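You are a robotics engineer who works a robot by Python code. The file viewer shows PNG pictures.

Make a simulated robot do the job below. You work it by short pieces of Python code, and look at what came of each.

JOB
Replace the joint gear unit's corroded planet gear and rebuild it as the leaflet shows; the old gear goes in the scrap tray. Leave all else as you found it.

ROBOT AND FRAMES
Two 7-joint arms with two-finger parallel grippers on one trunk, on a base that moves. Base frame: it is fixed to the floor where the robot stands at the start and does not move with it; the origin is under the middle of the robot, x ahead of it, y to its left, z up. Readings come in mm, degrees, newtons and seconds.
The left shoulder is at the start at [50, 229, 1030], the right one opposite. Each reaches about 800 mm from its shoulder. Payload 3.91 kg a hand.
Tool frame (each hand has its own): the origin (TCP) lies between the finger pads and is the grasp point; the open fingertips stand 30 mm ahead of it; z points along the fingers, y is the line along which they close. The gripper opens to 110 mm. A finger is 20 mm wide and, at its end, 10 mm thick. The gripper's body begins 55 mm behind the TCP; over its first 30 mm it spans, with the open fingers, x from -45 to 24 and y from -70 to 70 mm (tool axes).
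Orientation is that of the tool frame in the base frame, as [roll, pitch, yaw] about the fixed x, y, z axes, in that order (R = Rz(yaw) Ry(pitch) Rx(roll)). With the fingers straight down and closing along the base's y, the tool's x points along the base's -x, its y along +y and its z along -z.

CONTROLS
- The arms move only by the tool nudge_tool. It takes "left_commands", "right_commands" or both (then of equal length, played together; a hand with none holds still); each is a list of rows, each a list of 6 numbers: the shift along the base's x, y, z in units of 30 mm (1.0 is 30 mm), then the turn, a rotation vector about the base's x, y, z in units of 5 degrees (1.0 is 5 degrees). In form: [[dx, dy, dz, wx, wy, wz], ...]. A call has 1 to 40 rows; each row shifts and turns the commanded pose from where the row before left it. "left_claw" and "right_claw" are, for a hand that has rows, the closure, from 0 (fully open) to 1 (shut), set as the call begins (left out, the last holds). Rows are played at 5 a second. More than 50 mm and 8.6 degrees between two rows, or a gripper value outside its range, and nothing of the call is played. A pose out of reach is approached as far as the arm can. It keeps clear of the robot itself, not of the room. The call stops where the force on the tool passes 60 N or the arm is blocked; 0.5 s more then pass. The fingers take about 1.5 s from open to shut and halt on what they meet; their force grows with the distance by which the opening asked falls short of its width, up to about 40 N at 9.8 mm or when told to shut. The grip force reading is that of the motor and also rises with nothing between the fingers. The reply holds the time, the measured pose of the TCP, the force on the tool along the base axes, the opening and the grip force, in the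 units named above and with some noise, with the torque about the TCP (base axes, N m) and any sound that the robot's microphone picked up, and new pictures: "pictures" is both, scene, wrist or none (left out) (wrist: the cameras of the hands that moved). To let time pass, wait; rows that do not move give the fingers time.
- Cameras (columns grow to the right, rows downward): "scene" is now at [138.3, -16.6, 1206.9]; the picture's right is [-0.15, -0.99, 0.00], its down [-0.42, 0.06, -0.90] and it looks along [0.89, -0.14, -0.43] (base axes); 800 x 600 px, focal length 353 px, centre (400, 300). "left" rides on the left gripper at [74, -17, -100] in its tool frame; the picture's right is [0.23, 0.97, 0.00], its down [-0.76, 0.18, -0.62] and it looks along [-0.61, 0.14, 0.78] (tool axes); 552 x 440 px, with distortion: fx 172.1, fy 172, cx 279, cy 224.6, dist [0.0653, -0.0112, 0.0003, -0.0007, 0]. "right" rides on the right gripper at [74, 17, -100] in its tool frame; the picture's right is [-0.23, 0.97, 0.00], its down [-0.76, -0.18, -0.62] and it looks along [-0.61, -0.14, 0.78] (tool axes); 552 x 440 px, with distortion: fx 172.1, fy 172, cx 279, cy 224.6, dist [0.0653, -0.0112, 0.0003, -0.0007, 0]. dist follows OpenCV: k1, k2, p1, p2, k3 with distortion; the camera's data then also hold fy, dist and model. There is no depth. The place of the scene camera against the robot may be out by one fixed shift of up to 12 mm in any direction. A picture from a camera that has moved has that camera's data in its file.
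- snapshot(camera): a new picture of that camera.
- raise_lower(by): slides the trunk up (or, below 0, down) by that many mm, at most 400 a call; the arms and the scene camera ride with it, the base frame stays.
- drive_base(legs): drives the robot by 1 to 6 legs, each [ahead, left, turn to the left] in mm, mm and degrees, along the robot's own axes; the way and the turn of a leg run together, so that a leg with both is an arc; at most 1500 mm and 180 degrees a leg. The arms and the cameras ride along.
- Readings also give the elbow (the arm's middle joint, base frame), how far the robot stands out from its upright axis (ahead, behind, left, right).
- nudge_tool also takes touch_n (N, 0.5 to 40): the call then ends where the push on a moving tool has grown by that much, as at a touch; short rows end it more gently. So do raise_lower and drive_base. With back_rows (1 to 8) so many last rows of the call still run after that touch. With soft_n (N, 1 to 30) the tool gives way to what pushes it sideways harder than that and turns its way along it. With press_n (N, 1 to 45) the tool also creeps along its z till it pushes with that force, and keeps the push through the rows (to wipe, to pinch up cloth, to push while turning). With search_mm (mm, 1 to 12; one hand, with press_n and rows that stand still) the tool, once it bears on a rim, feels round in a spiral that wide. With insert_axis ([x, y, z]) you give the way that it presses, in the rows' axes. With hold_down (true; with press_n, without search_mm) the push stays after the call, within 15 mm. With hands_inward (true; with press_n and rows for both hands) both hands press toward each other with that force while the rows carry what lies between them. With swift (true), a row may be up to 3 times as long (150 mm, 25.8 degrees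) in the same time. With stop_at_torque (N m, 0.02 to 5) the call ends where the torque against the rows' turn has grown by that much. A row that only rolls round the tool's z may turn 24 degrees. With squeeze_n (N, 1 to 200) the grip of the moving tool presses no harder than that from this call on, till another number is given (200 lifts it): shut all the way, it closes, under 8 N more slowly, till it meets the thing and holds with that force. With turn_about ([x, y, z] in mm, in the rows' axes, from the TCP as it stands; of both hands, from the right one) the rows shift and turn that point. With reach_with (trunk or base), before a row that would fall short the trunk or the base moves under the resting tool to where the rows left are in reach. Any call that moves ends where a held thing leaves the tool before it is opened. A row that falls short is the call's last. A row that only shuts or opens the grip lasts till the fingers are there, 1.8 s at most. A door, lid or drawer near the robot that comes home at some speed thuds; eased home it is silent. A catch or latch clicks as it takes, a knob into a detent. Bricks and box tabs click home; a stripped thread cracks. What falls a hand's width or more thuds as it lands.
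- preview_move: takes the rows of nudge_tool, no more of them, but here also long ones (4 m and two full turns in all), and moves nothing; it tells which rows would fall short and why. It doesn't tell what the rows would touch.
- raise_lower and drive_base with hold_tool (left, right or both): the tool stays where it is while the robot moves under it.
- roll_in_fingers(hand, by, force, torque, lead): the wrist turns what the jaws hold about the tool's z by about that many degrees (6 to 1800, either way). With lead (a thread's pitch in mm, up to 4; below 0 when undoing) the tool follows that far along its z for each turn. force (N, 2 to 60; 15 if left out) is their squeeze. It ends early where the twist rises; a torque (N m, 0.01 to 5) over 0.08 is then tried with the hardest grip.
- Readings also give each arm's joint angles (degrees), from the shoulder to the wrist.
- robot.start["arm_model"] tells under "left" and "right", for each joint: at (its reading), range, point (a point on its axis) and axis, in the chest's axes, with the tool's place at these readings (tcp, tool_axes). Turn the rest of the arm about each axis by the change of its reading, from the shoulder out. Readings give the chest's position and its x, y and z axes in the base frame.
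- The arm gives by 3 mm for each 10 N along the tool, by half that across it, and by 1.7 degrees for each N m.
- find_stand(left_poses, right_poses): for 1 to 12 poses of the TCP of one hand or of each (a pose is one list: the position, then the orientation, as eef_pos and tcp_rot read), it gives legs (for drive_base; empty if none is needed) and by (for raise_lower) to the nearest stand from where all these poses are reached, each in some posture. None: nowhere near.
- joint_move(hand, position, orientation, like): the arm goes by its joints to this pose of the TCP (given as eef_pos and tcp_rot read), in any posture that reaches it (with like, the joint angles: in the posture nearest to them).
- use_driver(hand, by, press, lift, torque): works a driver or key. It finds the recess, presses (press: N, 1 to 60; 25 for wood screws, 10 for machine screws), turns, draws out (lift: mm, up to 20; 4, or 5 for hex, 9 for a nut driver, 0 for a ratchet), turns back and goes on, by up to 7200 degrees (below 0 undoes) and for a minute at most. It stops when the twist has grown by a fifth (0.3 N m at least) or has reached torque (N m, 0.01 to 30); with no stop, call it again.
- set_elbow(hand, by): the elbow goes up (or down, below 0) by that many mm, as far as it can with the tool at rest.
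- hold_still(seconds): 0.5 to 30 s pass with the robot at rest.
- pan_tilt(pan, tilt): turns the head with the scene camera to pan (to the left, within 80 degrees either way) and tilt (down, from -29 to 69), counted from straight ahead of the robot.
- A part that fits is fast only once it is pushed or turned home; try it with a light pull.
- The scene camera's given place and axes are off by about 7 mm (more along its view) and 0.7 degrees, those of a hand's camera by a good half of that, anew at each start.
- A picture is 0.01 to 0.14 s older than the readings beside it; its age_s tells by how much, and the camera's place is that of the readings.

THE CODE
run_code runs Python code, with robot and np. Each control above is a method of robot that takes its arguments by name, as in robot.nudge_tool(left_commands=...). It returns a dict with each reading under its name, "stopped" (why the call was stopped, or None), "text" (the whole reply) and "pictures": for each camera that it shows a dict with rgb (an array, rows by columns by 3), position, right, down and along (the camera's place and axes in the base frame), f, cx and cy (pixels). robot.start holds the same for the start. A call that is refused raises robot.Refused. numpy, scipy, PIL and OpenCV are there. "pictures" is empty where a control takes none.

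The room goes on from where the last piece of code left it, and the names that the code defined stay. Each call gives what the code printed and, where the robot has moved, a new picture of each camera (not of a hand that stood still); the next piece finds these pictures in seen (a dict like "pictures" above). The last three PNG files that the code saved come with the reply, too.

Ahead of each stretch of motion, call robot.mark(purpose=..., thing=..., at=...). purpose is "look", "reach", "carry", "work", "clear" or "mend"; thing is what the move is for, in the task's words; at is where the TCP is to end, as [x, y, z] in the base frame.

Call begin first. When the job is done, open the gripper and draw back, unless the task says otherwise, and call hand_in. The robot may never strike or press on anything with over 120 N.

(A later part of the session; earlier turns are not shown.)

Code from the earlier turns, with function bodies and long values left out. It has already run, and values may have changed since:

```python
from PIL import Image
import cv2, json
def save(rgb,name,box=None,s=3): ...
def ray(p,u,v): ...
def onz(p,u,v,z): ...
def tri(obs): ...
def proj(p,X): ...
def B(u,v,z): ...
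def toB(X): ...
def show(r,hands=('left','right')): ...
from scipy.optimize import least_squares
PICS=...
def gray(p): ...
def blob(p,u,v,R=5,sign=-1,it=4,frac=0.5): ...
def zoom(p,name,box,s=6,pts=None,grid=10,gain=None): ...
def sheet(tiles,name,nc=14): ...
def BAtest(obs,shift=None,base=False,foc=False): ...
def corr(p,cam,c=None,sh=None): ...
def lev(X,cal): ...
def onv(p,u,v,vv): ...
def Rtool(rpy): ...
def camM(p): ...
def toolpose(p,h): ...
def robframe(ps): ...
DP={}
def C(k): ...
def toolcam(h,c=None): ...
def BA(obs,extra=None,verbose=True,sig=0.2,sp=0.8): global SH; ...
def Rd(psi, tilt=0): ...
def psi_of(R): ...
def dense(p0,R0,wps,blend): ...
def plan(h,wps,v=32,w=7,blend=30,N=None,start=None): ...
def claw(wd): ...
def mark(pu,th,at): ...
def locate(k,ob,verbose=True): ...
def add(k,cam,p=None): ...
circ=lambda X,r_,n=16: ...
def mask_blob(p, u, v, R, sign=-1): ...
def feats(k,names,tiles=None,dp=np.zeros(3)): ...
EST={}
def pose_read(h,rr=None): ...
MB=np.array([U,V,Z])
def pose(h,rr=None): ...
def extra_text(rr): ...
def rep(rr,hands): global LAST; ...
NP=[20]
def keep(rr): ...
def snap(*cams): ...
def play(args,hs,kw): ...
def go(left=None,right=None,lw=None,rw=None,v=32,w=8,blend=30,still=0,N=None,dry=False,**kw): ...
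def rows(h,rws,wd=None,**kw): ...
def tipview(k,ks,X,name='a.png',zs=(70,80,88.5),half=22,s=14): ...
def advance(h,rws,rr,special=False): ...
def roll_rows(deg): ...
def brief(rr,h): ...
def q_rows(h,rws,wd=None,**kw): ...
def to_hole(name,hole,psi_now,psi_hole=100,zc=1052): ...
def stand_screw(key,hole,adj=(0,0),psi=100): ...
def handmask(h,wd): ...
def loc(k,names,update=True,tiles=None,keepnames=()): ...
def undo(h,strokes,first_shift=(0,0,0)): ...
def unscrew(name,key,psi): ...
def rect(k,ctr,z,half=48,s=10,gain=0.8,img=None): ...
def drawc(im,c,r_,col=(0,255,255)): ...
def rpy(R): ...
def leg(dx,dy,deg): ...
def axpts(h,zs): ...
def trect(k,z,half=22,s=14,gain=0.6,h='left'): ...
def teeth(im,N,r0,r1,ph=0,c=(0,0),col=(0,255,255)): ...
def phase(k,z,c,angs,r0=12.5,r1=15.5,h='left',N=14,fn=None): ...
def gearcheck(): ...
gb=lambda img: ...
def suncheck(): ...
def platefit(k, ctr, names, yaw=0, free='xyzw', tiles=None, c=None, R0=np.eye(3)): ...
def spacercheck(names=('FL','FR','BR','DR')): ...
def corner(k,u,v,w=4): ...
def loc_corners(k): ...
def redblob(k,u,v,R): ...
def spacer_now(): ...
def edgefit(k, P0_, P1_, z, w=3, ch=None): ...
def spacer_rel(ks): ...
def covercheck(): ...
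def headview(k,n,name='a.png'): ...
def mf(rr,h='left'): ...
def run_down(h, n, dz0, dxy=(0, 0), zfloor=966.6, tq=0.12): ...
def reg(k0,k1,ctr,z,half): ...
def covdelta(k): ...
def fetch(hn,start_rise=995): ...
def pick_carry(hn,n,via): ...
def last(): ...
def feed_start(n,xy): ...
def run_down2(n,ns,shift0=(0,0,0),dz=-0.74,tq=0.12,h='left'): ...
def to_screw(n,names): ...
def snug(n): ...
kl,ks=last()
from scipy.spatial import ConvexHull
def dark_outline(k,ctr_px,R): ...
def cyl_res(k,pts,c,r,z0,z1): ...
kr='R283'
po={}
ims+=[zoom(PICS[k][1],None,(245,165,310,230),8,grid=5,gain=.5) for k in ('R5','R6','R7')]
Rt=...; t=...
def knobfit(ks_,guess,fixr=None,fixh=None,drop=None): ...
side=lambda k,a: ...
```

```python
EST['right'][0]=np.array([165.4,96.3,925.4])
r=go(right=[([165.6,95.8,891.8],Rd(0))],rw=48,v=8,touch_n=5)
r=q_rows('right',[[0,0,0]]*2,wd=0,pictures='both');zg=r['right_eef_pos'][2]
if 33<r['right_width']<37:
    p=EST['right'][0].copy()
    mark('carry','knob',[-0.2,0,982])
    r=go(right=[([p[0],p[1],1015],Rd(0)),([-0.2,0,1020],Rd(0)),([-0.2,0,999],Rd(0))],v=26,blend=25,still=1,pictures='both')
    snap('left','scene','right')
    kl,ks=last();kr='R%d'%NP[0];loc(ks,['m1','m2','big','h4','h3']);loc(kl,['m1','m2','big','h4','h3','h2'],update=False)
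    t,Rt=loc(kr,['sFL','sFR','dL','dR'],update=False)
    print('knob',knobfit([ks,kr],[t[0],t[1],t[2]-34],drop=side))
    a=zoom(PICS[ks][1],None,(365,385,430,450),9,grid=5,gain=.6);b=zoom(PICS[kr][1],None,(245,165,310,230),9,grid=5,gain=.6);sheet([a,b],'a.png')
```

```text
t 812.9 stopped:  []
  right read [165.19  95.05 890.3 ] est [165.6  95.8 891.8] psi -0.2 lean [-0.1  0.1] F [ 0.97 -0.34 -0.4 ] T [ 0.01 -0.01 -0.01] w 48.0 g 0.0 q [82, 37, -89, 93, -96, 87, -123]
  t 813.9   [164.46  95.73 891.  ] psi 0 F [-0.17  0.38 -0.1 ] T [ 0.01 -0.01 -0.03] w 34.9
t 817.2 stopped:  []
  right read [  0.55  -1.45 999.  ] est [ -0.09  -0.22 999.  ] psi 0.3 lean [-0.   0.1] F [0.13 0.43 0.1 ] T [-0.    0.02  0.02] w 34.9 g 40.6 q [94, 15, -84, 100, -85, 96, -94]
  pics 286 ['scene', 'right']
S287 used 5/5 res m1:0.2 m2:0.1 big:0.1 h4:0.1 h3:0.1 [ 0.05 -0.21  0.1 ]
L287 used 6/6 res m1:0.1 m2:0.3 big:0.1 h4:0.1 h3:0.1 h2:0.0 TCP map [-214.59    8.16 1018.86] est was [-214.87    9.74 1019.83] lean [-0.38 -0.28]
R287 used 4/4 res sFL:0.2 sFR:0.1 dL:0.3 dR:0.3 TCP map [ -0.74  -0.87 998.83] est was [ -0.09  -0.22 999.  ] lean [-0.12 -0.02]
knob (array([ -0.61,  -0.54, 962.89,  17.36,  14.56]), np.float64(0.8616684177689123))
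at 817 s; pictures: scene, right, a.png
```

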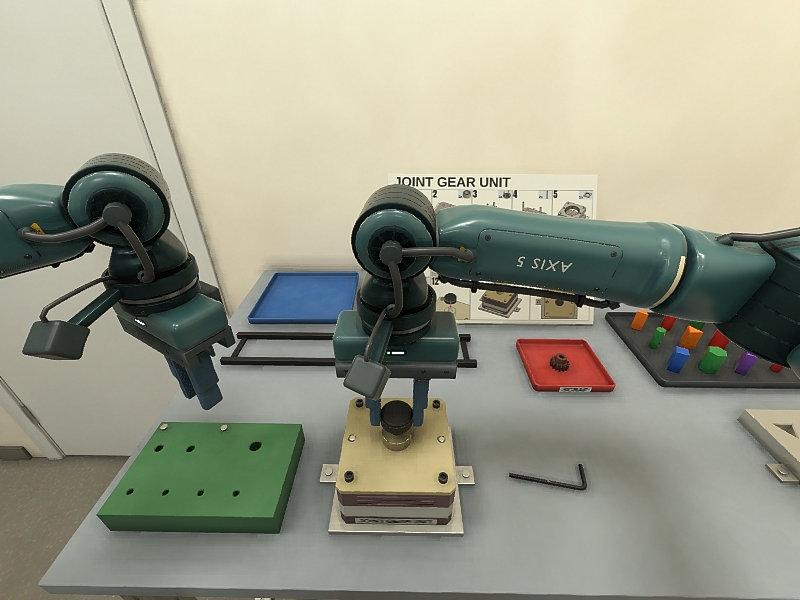

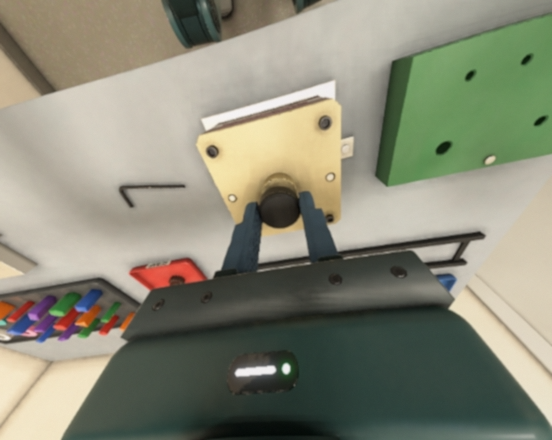

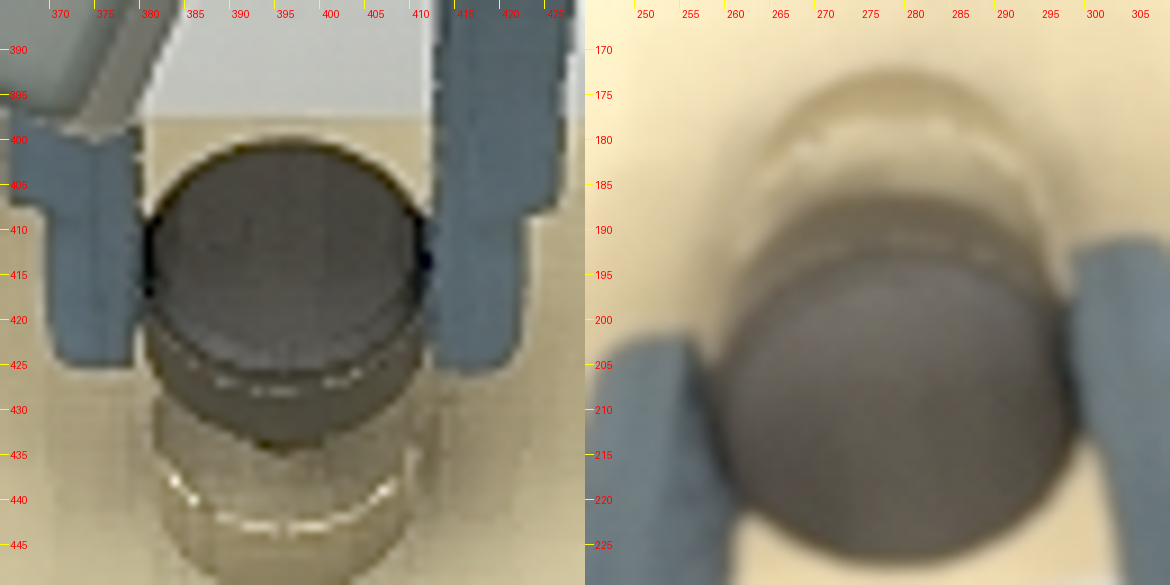

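```python
def refine(k,c,z0,z1,r=17.6,angs=range(0,360,5),w=2.5):
    a=np.radians(np.arange(0,360,3));ring=np.c_[c[0]+r*np.cos(a),c[1]+r*np.sin(a)]
    P=proj(C(k),np.array([B(x,y,z) for z in (z0,z1) for x,y in ring]));hv=P[ConvexHull(P).vertices];m0=hv.mean(0)
    g=gray(PICS[k][1]).astype(np.float32);pts=[]
    for q in hv:
        d=q-m0;d/=np.linalg.norm(d);an=np.degrees(np.arctan2(d[1],d[0]))%360
        if side(k,an) and k[0]!='L': continue
        s=np.arange(-w,w,0.1);m=(q+s[:,None]*d).astype(np.float32)
        I=cv2.remap(g,m[None,:,0],m[None,:,1],cv2.INTER_CUBIC)[0];G=np.convolve(np.diff(I),np.ones(5)/5,'same');i=G.argmax()
        if I[-1]-I[0]>12 and 2<i<len(G)-3: pts.append((m[i]+m[i+1])/2)
    return np.array(pts,float)
def knob2(kk,g):
    x=np.array([*g,17.6,13.])
    for it in range(2):
        P={k:refine(k,x[:2],x[2],x[2]+x[4],x[3]) for k in kk}
        f=lambda y:np.r_[np.concatenate([cyl_res(k,P[k],y[:2],y[3],y[2],y[2]+y[4]) for k in kk]),(y[3]-17.7)*2,(y[4]-13)*1,(y[2]-g[2])*.3]
        s=least_squares(f,x,loss='soft_l1',f_scale=.3);x=s.x
    return np.round(x,2),round(np.abs(s.fun).mean(),2),[len(P[k]) for k in kk]
print('now',knob2([ks,kr],[-0.7,-1.2,965]))
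loc('R6',['sFL','sFR','dL','dR'],update=False)
print('R6 ',knob2(['S6','R6'],[-0.3,0.5,992.9]),toB(toolpose(PICS['R6'][1],'right')[0]+DP['R6']))
for k in ('S283','S279','L279','L275','S12'):
    c=C(k);X=B(0,0,959.6);u,v=proj(c,X)[0];rr=np.linalg.norm(proj(c,circ(X,4.2))-[u,v],axis=1).max();q=mask_blob(PICS[k][1],u,v,rr,1)
    print(k,'shaft top',np.round(toB(onz(c,*q,B(0,0,959.6)[2])),2))
sheet([rect(k,(0,0),959.6,half=9,s=18) for k in ('S283','L279','L275','S12')],'a.png')
```

```text
now (array([ -0.4 ,   0.08, 963.07,  17.74,  13.3 ]), np.float64(0.26), [82, 80])
R6 used 4/4 res sFL:0.0 sFR:0.1 dL:0.1 dR:0.1 TCP map [  -0.33    0.04 1024.91] est was [ -0.09  -0.22 999.  ] lean [ 0.01 -0.26]
R6  (array([ -0.01,   0.65, 993.26,  17.59,  12.95]), np.float64(0.17), [81, 81]) [  -0.33    0.04 1024.91]
S283 shaft top [ -0.29  -1.82 959.6 ]
S279 shaft top [ -2.36   3.85 959.6 ]
L279 shaft top [  0.01  -0.19 959.6 ]
L275 shaft top [  0.79  -0.01 959.6 ]
S12 shaft top [  1.1   -0.01 959.6 ]
at 817 s; pictures: a.png
```

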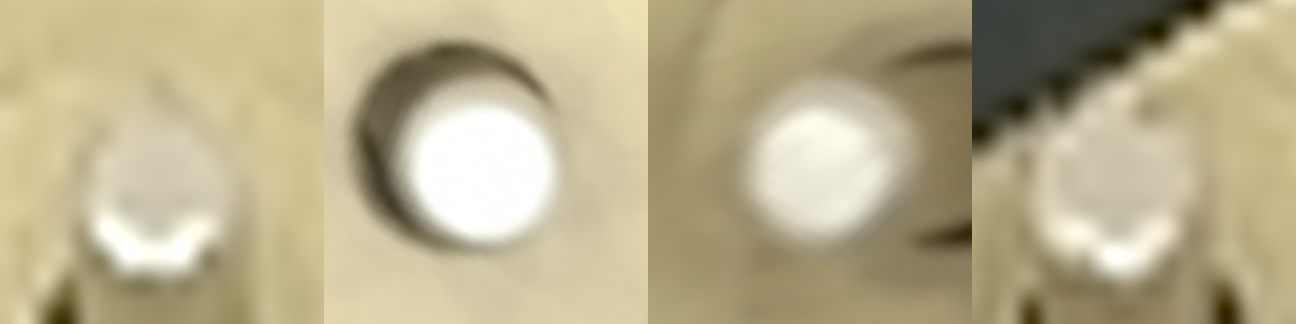

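```python
EST['right'][0]=np.array([-0.4,0.08,998.9])  # xy: the knob's centre
r=go(right=[([-0.15,-0.15,997],Rd(0.3)),([-0.15,-0.15,983],Rd(0.3))],v=1.6,blend=0.5,touch_n=5,pictures='both')
kr='R%d'%NP[0];ks='S%d'%NP[0];loc(ks,['m1','m2','big','h4','h3']);t,Rt=loc(kr,['sFL','sFR','dL','dR'],update=False)
print('knob',knob2([ks,kr],[t[0]+.3,t[1]+.9,t[2]-35.8]))
a=zoom(PICS[ks][1],None,(365,385,430,450),9,grid=5,gain=.6);b=zoom(PICS[kr][1],None,(245,165,310,230),9,grid=5,gain=.6);sheet([a,b],'a.png')
```

```text
t 820.1 stopped:  [('heard', 'snap')]
  right read [ -0.84   0.75 983.9 ] est [ -0.15  -0.15 983.  ] psi 0.2 lean [-0.1 -0.1] F [-0.58  1.02  2.4 ] T [0.09 0.08 0.  ] w 34.9 g 40.5 q [92, 15, -85, 101, -87, 95, -94]
  pics 288 ['scene', 'right']
S288 used 5/5 res m1:0.1 m2:0.1 big:0.1 h4:0.2 h3:0.2 [-0.06 -0.17  0.06]
R288 used 4/4 res sFL:0.1 sFR:0.1 dL:0.5 dR:0.3 TCP map [ -0.24  -0.18 983.19] est was [ -0.15  -0.15 983.  ] lean [-0.23 -0.16]
knob (array([  0.09,   1.27, 946.51,  17.87,  13.31]), np.float64(0.23), [80, 81])
at 820 s; pictures: scene, right, a.png
```

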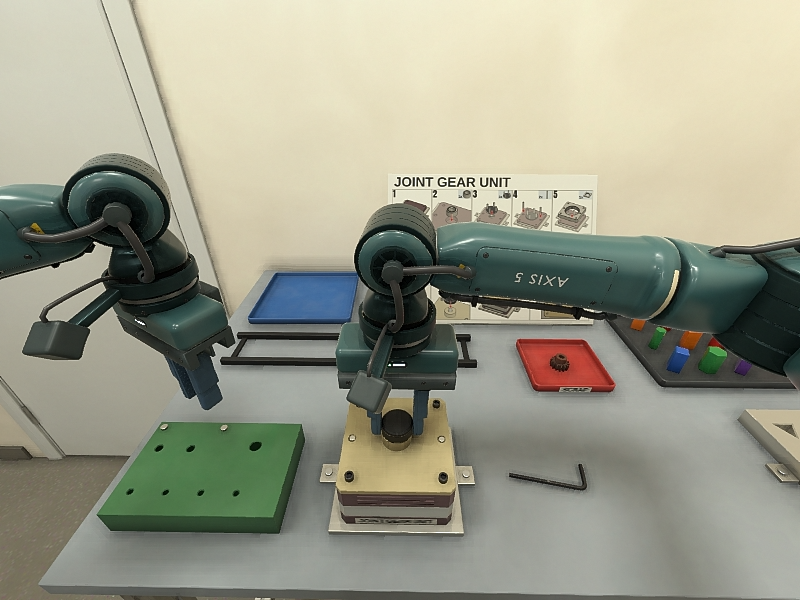

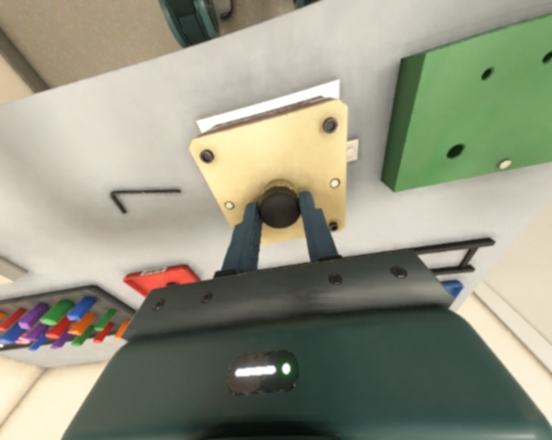

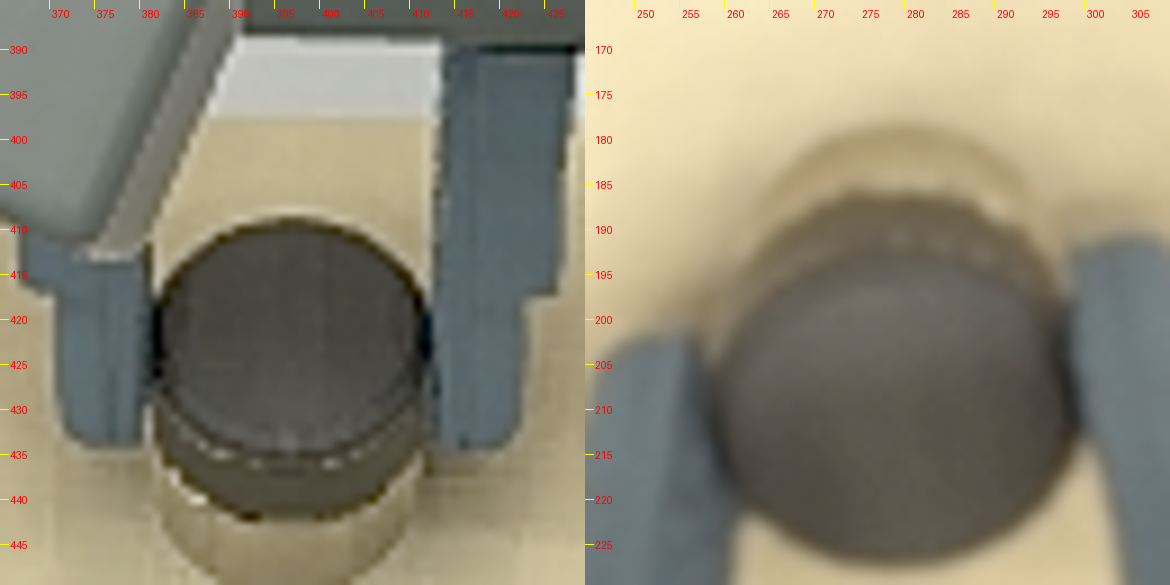

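```python
mark('work','knob',[-0.2,-0.4,983.5])
r=q_rows('right',[[0,-0.2,-1],[0,0,-1]]+[[0,0,0]]*2);print('press',mf(r,'right'))
r=q_rows('right',[[0,0,2],[0,0,2],[0,0,2]]+[[0,0,0]]*5,pictures='both');print('pull',mf(r,'right'))
kr='R%d'%NP[0];ks='S%d'%NP[0];loc(ks,['m1','m2','big','h4','h3']);t,Rt=loc(kr,['sFL','sFR','dL','dR'],update=False)
print('knob',knob2([ks,kr],[t[0]+.3,t[1]+.9,t[2]-35.8]))
```

```text
t 820.9   [ -0.96   0.83 983.9 ] psi 0 F [-0.71  0.59  7.  ] T [ 0.05 -0.06 -0.01] w 34.9
press [0.23 0.21 7.5 ]
  t 822.6   [  0.61  -0.63 984.5 ] psi 0 F [-1.   -0.07 -0.5 ] T [0.03 0.02 0.01] w 34.9
pull [-0.22  0.32 -0.91]
S290 used 5/5 res m1:0.2 m2:0.1 big:0.1 h4:0.2 h3:0.1 [-0.21  0.04 -0.46]
R290 used 4/4 res sFL:0.2 sFR:0.1 dL:0.4 dR:0.2 TCP map [ -0.06  -0.76 985.61] est was [ -0.15  -0.35 987.  ] lean [-0.25 -0.28]
knob (array([  0.08,   0.92, 946.68,  17.64,  15.38]), np.float64(0.36), [82, 82])
at 823 s; pictures: scene
```

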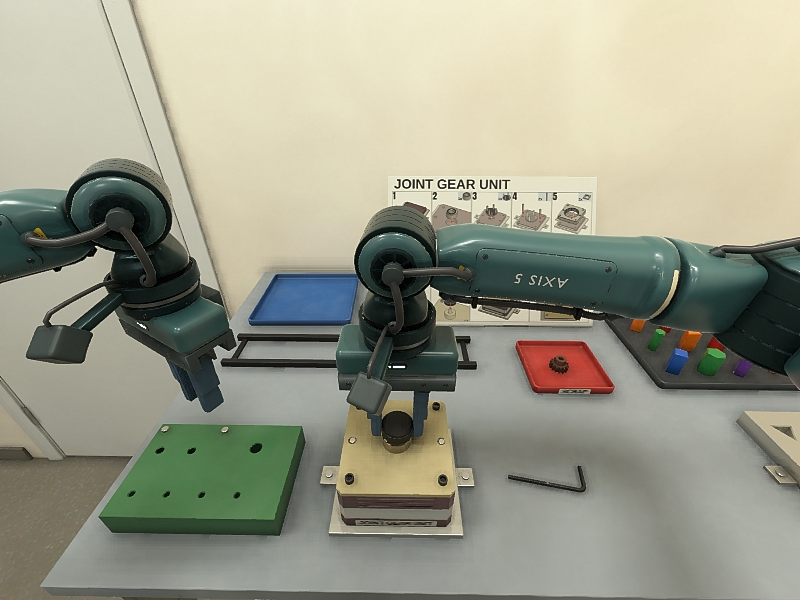

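```python
r=q_rows('right',[[0,0,-2],[0,0,-1.8]]+[[0,0,0]]*2);print('down',mf(r,'right'))
mark('clear','knob',[230,20,1040])
r=q_rows('right',[[0,0,0],[0,0,2]],wd=50)
p=EST['right'][0].copy()
r=go(right=[([p[0],p[1],1030],Rd(0)),([230,20,1040],Rd(0))],v=26,blend=20,pictures='both')
snap('left','scene');kl,ks=last();loc(ks,['m1','m2','big','h4','h3','h2','h1'])
a=zoom(PICS[ks][1],None,(315,385,480,540),5,grid=0);b=zoom(PICS['S5'][1],None,(315,385,480,540),5,grid=0);sheet([a,b],'a.png',2)
for k0 in ('S4','S5'):
    o=[]
    for nm,c_,z_,hf in (('plateFL',(-70,-70),866,10),('plateFR',(70,-70),866,10),('FL',(-49,-49),935.5,9),('FR',(49,-49),935.5,9),('BR',(49,49),935.5,9),('BL',(-49,49),935.5,9),('knob',(0,0),958,22)):
        try:
            d,cc=reg(k0,ks,c_,z_,hf)
            if cc>.85:o.append('%s(%.2f,%.2f)'%(nm,d[0],d[1]))
        except Exception as e: pass
    print(k0,' '.join(o))
```

```text
t 823.5   [ -0.39  -0.7  982.7 ] psi 0 F [-0.36 -0.26  3.5 ] T [-0.01  0.01  0.  ] w 34.9
down [-0.8  -0.62  3.79]
  t 824.6   [  0.49   0.06 983.4 ] psi 0 F [-0.13 -0.43 -0.1 ] T [ 0.03 -0.   -0.04] w 50.0
t 827.5 stopped:  []
  right read [ 230.72   19.37 1038.6 ] est [ 230.11   19.91 1039.79] psi -0.0 lean [-0.  -0.1] F [-0.7  -0.63 -0.3 ] T [-0.    0.01  0.02] w 50.0 g 0.1 q [95, 53, -78, 111, -81, 104, -120]
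  pics 293 ['scene', 'right']
S294 used 7/7 res m1:0.1 m2:0.2 big:0.2 h4:0.1 h3:0.1 h2:0.2 h1:0.2 [-0.4   0.18 -0.57]
S4 plateFL(-0.23,0.48) plateFR(-0.39,0.40) FL(-0.20,-0.26) FR(-0.37,-0.21) BR(-0.38,-0.48) BL(-0.26,-0.44) knob(-0.12,-3.11)
S5 plateFL(-0.27,0.20) plateFR(-0.31,0.20) FL(-0.31,-0.03) FR(-0.38,-0.00) knob(-0.22,-1.25)
at 828 s; pictures: scene, right, a.png
```

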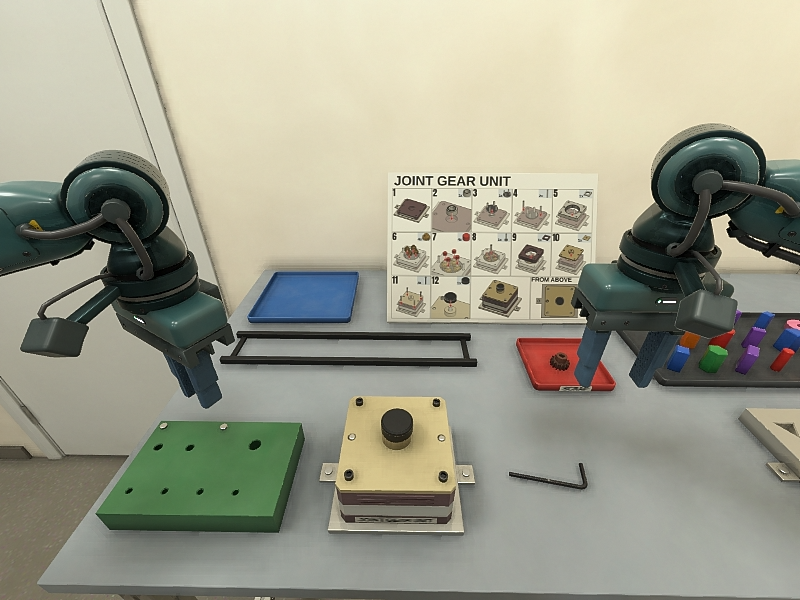

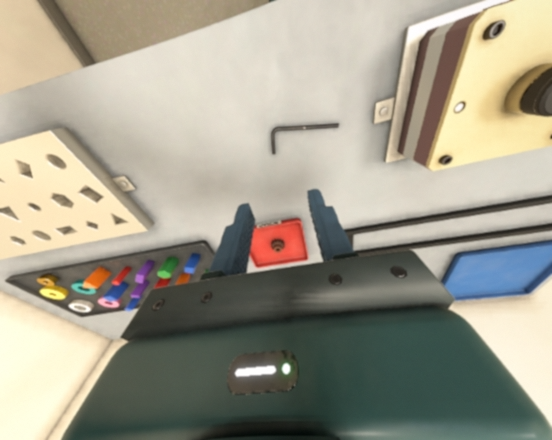

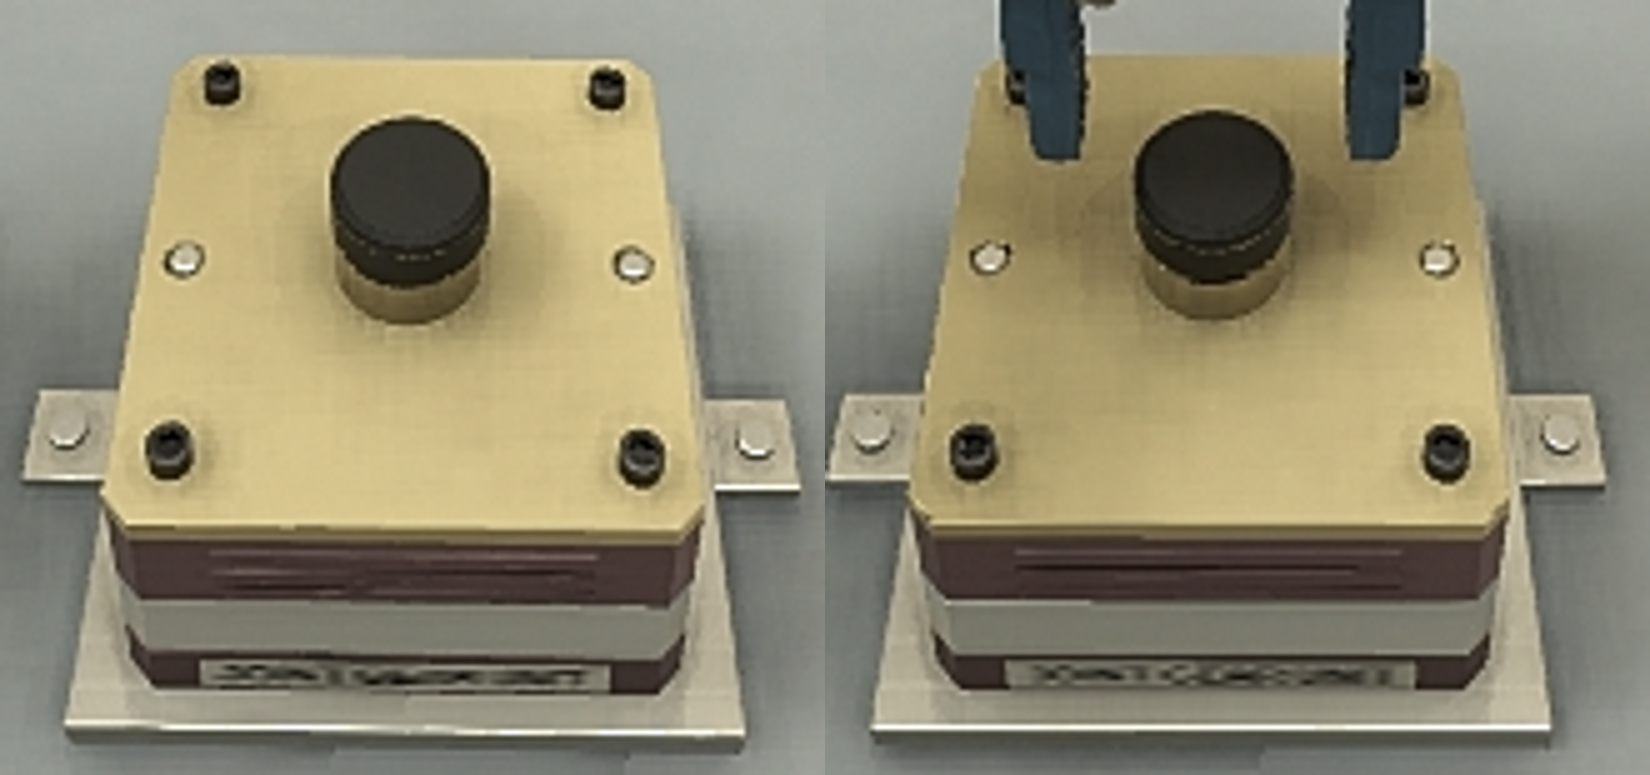

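```python
loc(kl,['m1','m2','big','h4','h3','h2'],update=False)
for k in ('S5',ks):
    P=refine(k,[0,0],947.5,960.5,17.7,w=3)
    s=least_squares(lambda y:cyl_res(k,P,[y[0],0],y[2],y[1],y[1]+y[3]),[0,947.5,17.7,13],loss='soft_l1',f_scale=.3);print(k,'knob if on the axis: u,z0,r,h',np.round(s.x,2))
print(knob2([ks,kl],[0,0,947.5]))
sheet([Image.fromarray(np.asarray(PICS[k][1]['rgb'])) for k in ('S4',ks)],'a.png',2)
sheet([zoom(PICS[ks][1],None,(505,330,625,400),6,grid=0),zoom(PICS[kl][1],None,(60,185,160,255),6,grid=0,gain=.7)],'b.png',2)
```

```text
L294 used 6/6 res m1:0.1 m2:0.2 big:0.0 h4:0.1 h3:0.1 h2:0.0 TCP map [-214.51    8.23 1019.  ] est was [-214.87    9.74 1019.83] lean [-0.37 -0.29]
S5 knob if on the axis: u,z0,r,h [ -0.24 946.74  16.96  16.32]
S294 knob if on the axis: u,z0,r,h [ -0.59 946.63  17.57  14.06]
(array([ -0.49,  -1.31, 947.71,  17.1 ,  15.68]), np.float64(0.3), [87, 122])
at 828 s; pictures: a.png, b.png
```

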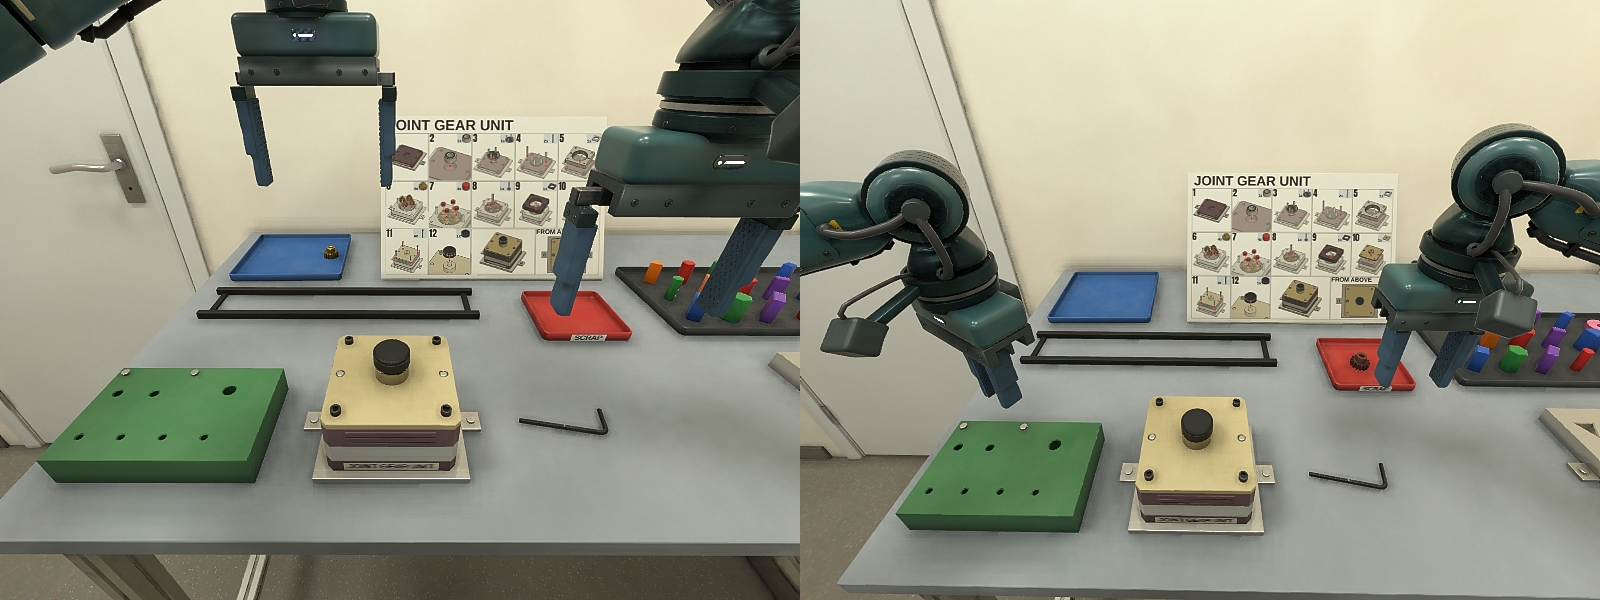

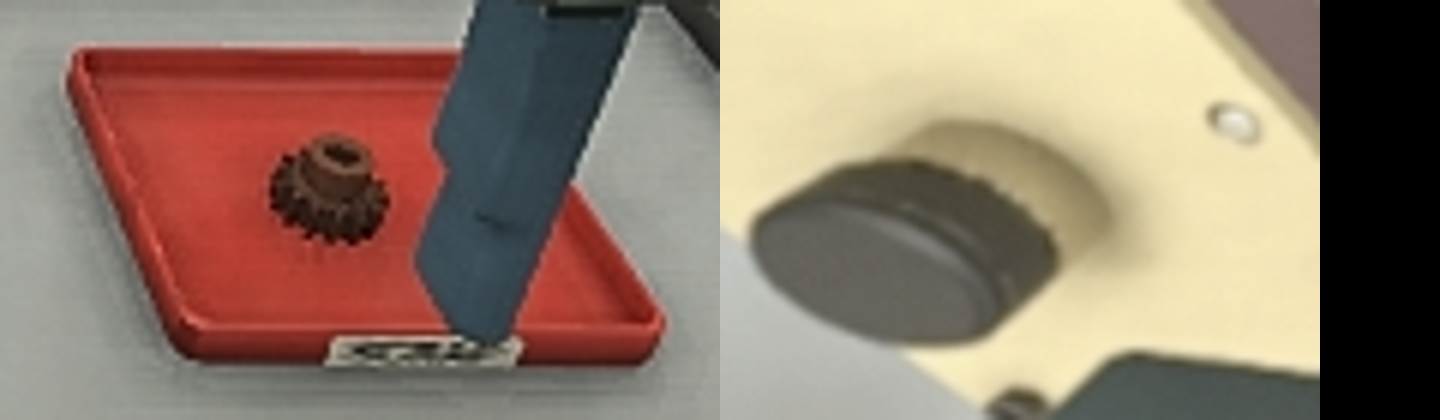

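Request:
hand_in()

```text
Handed in.
```

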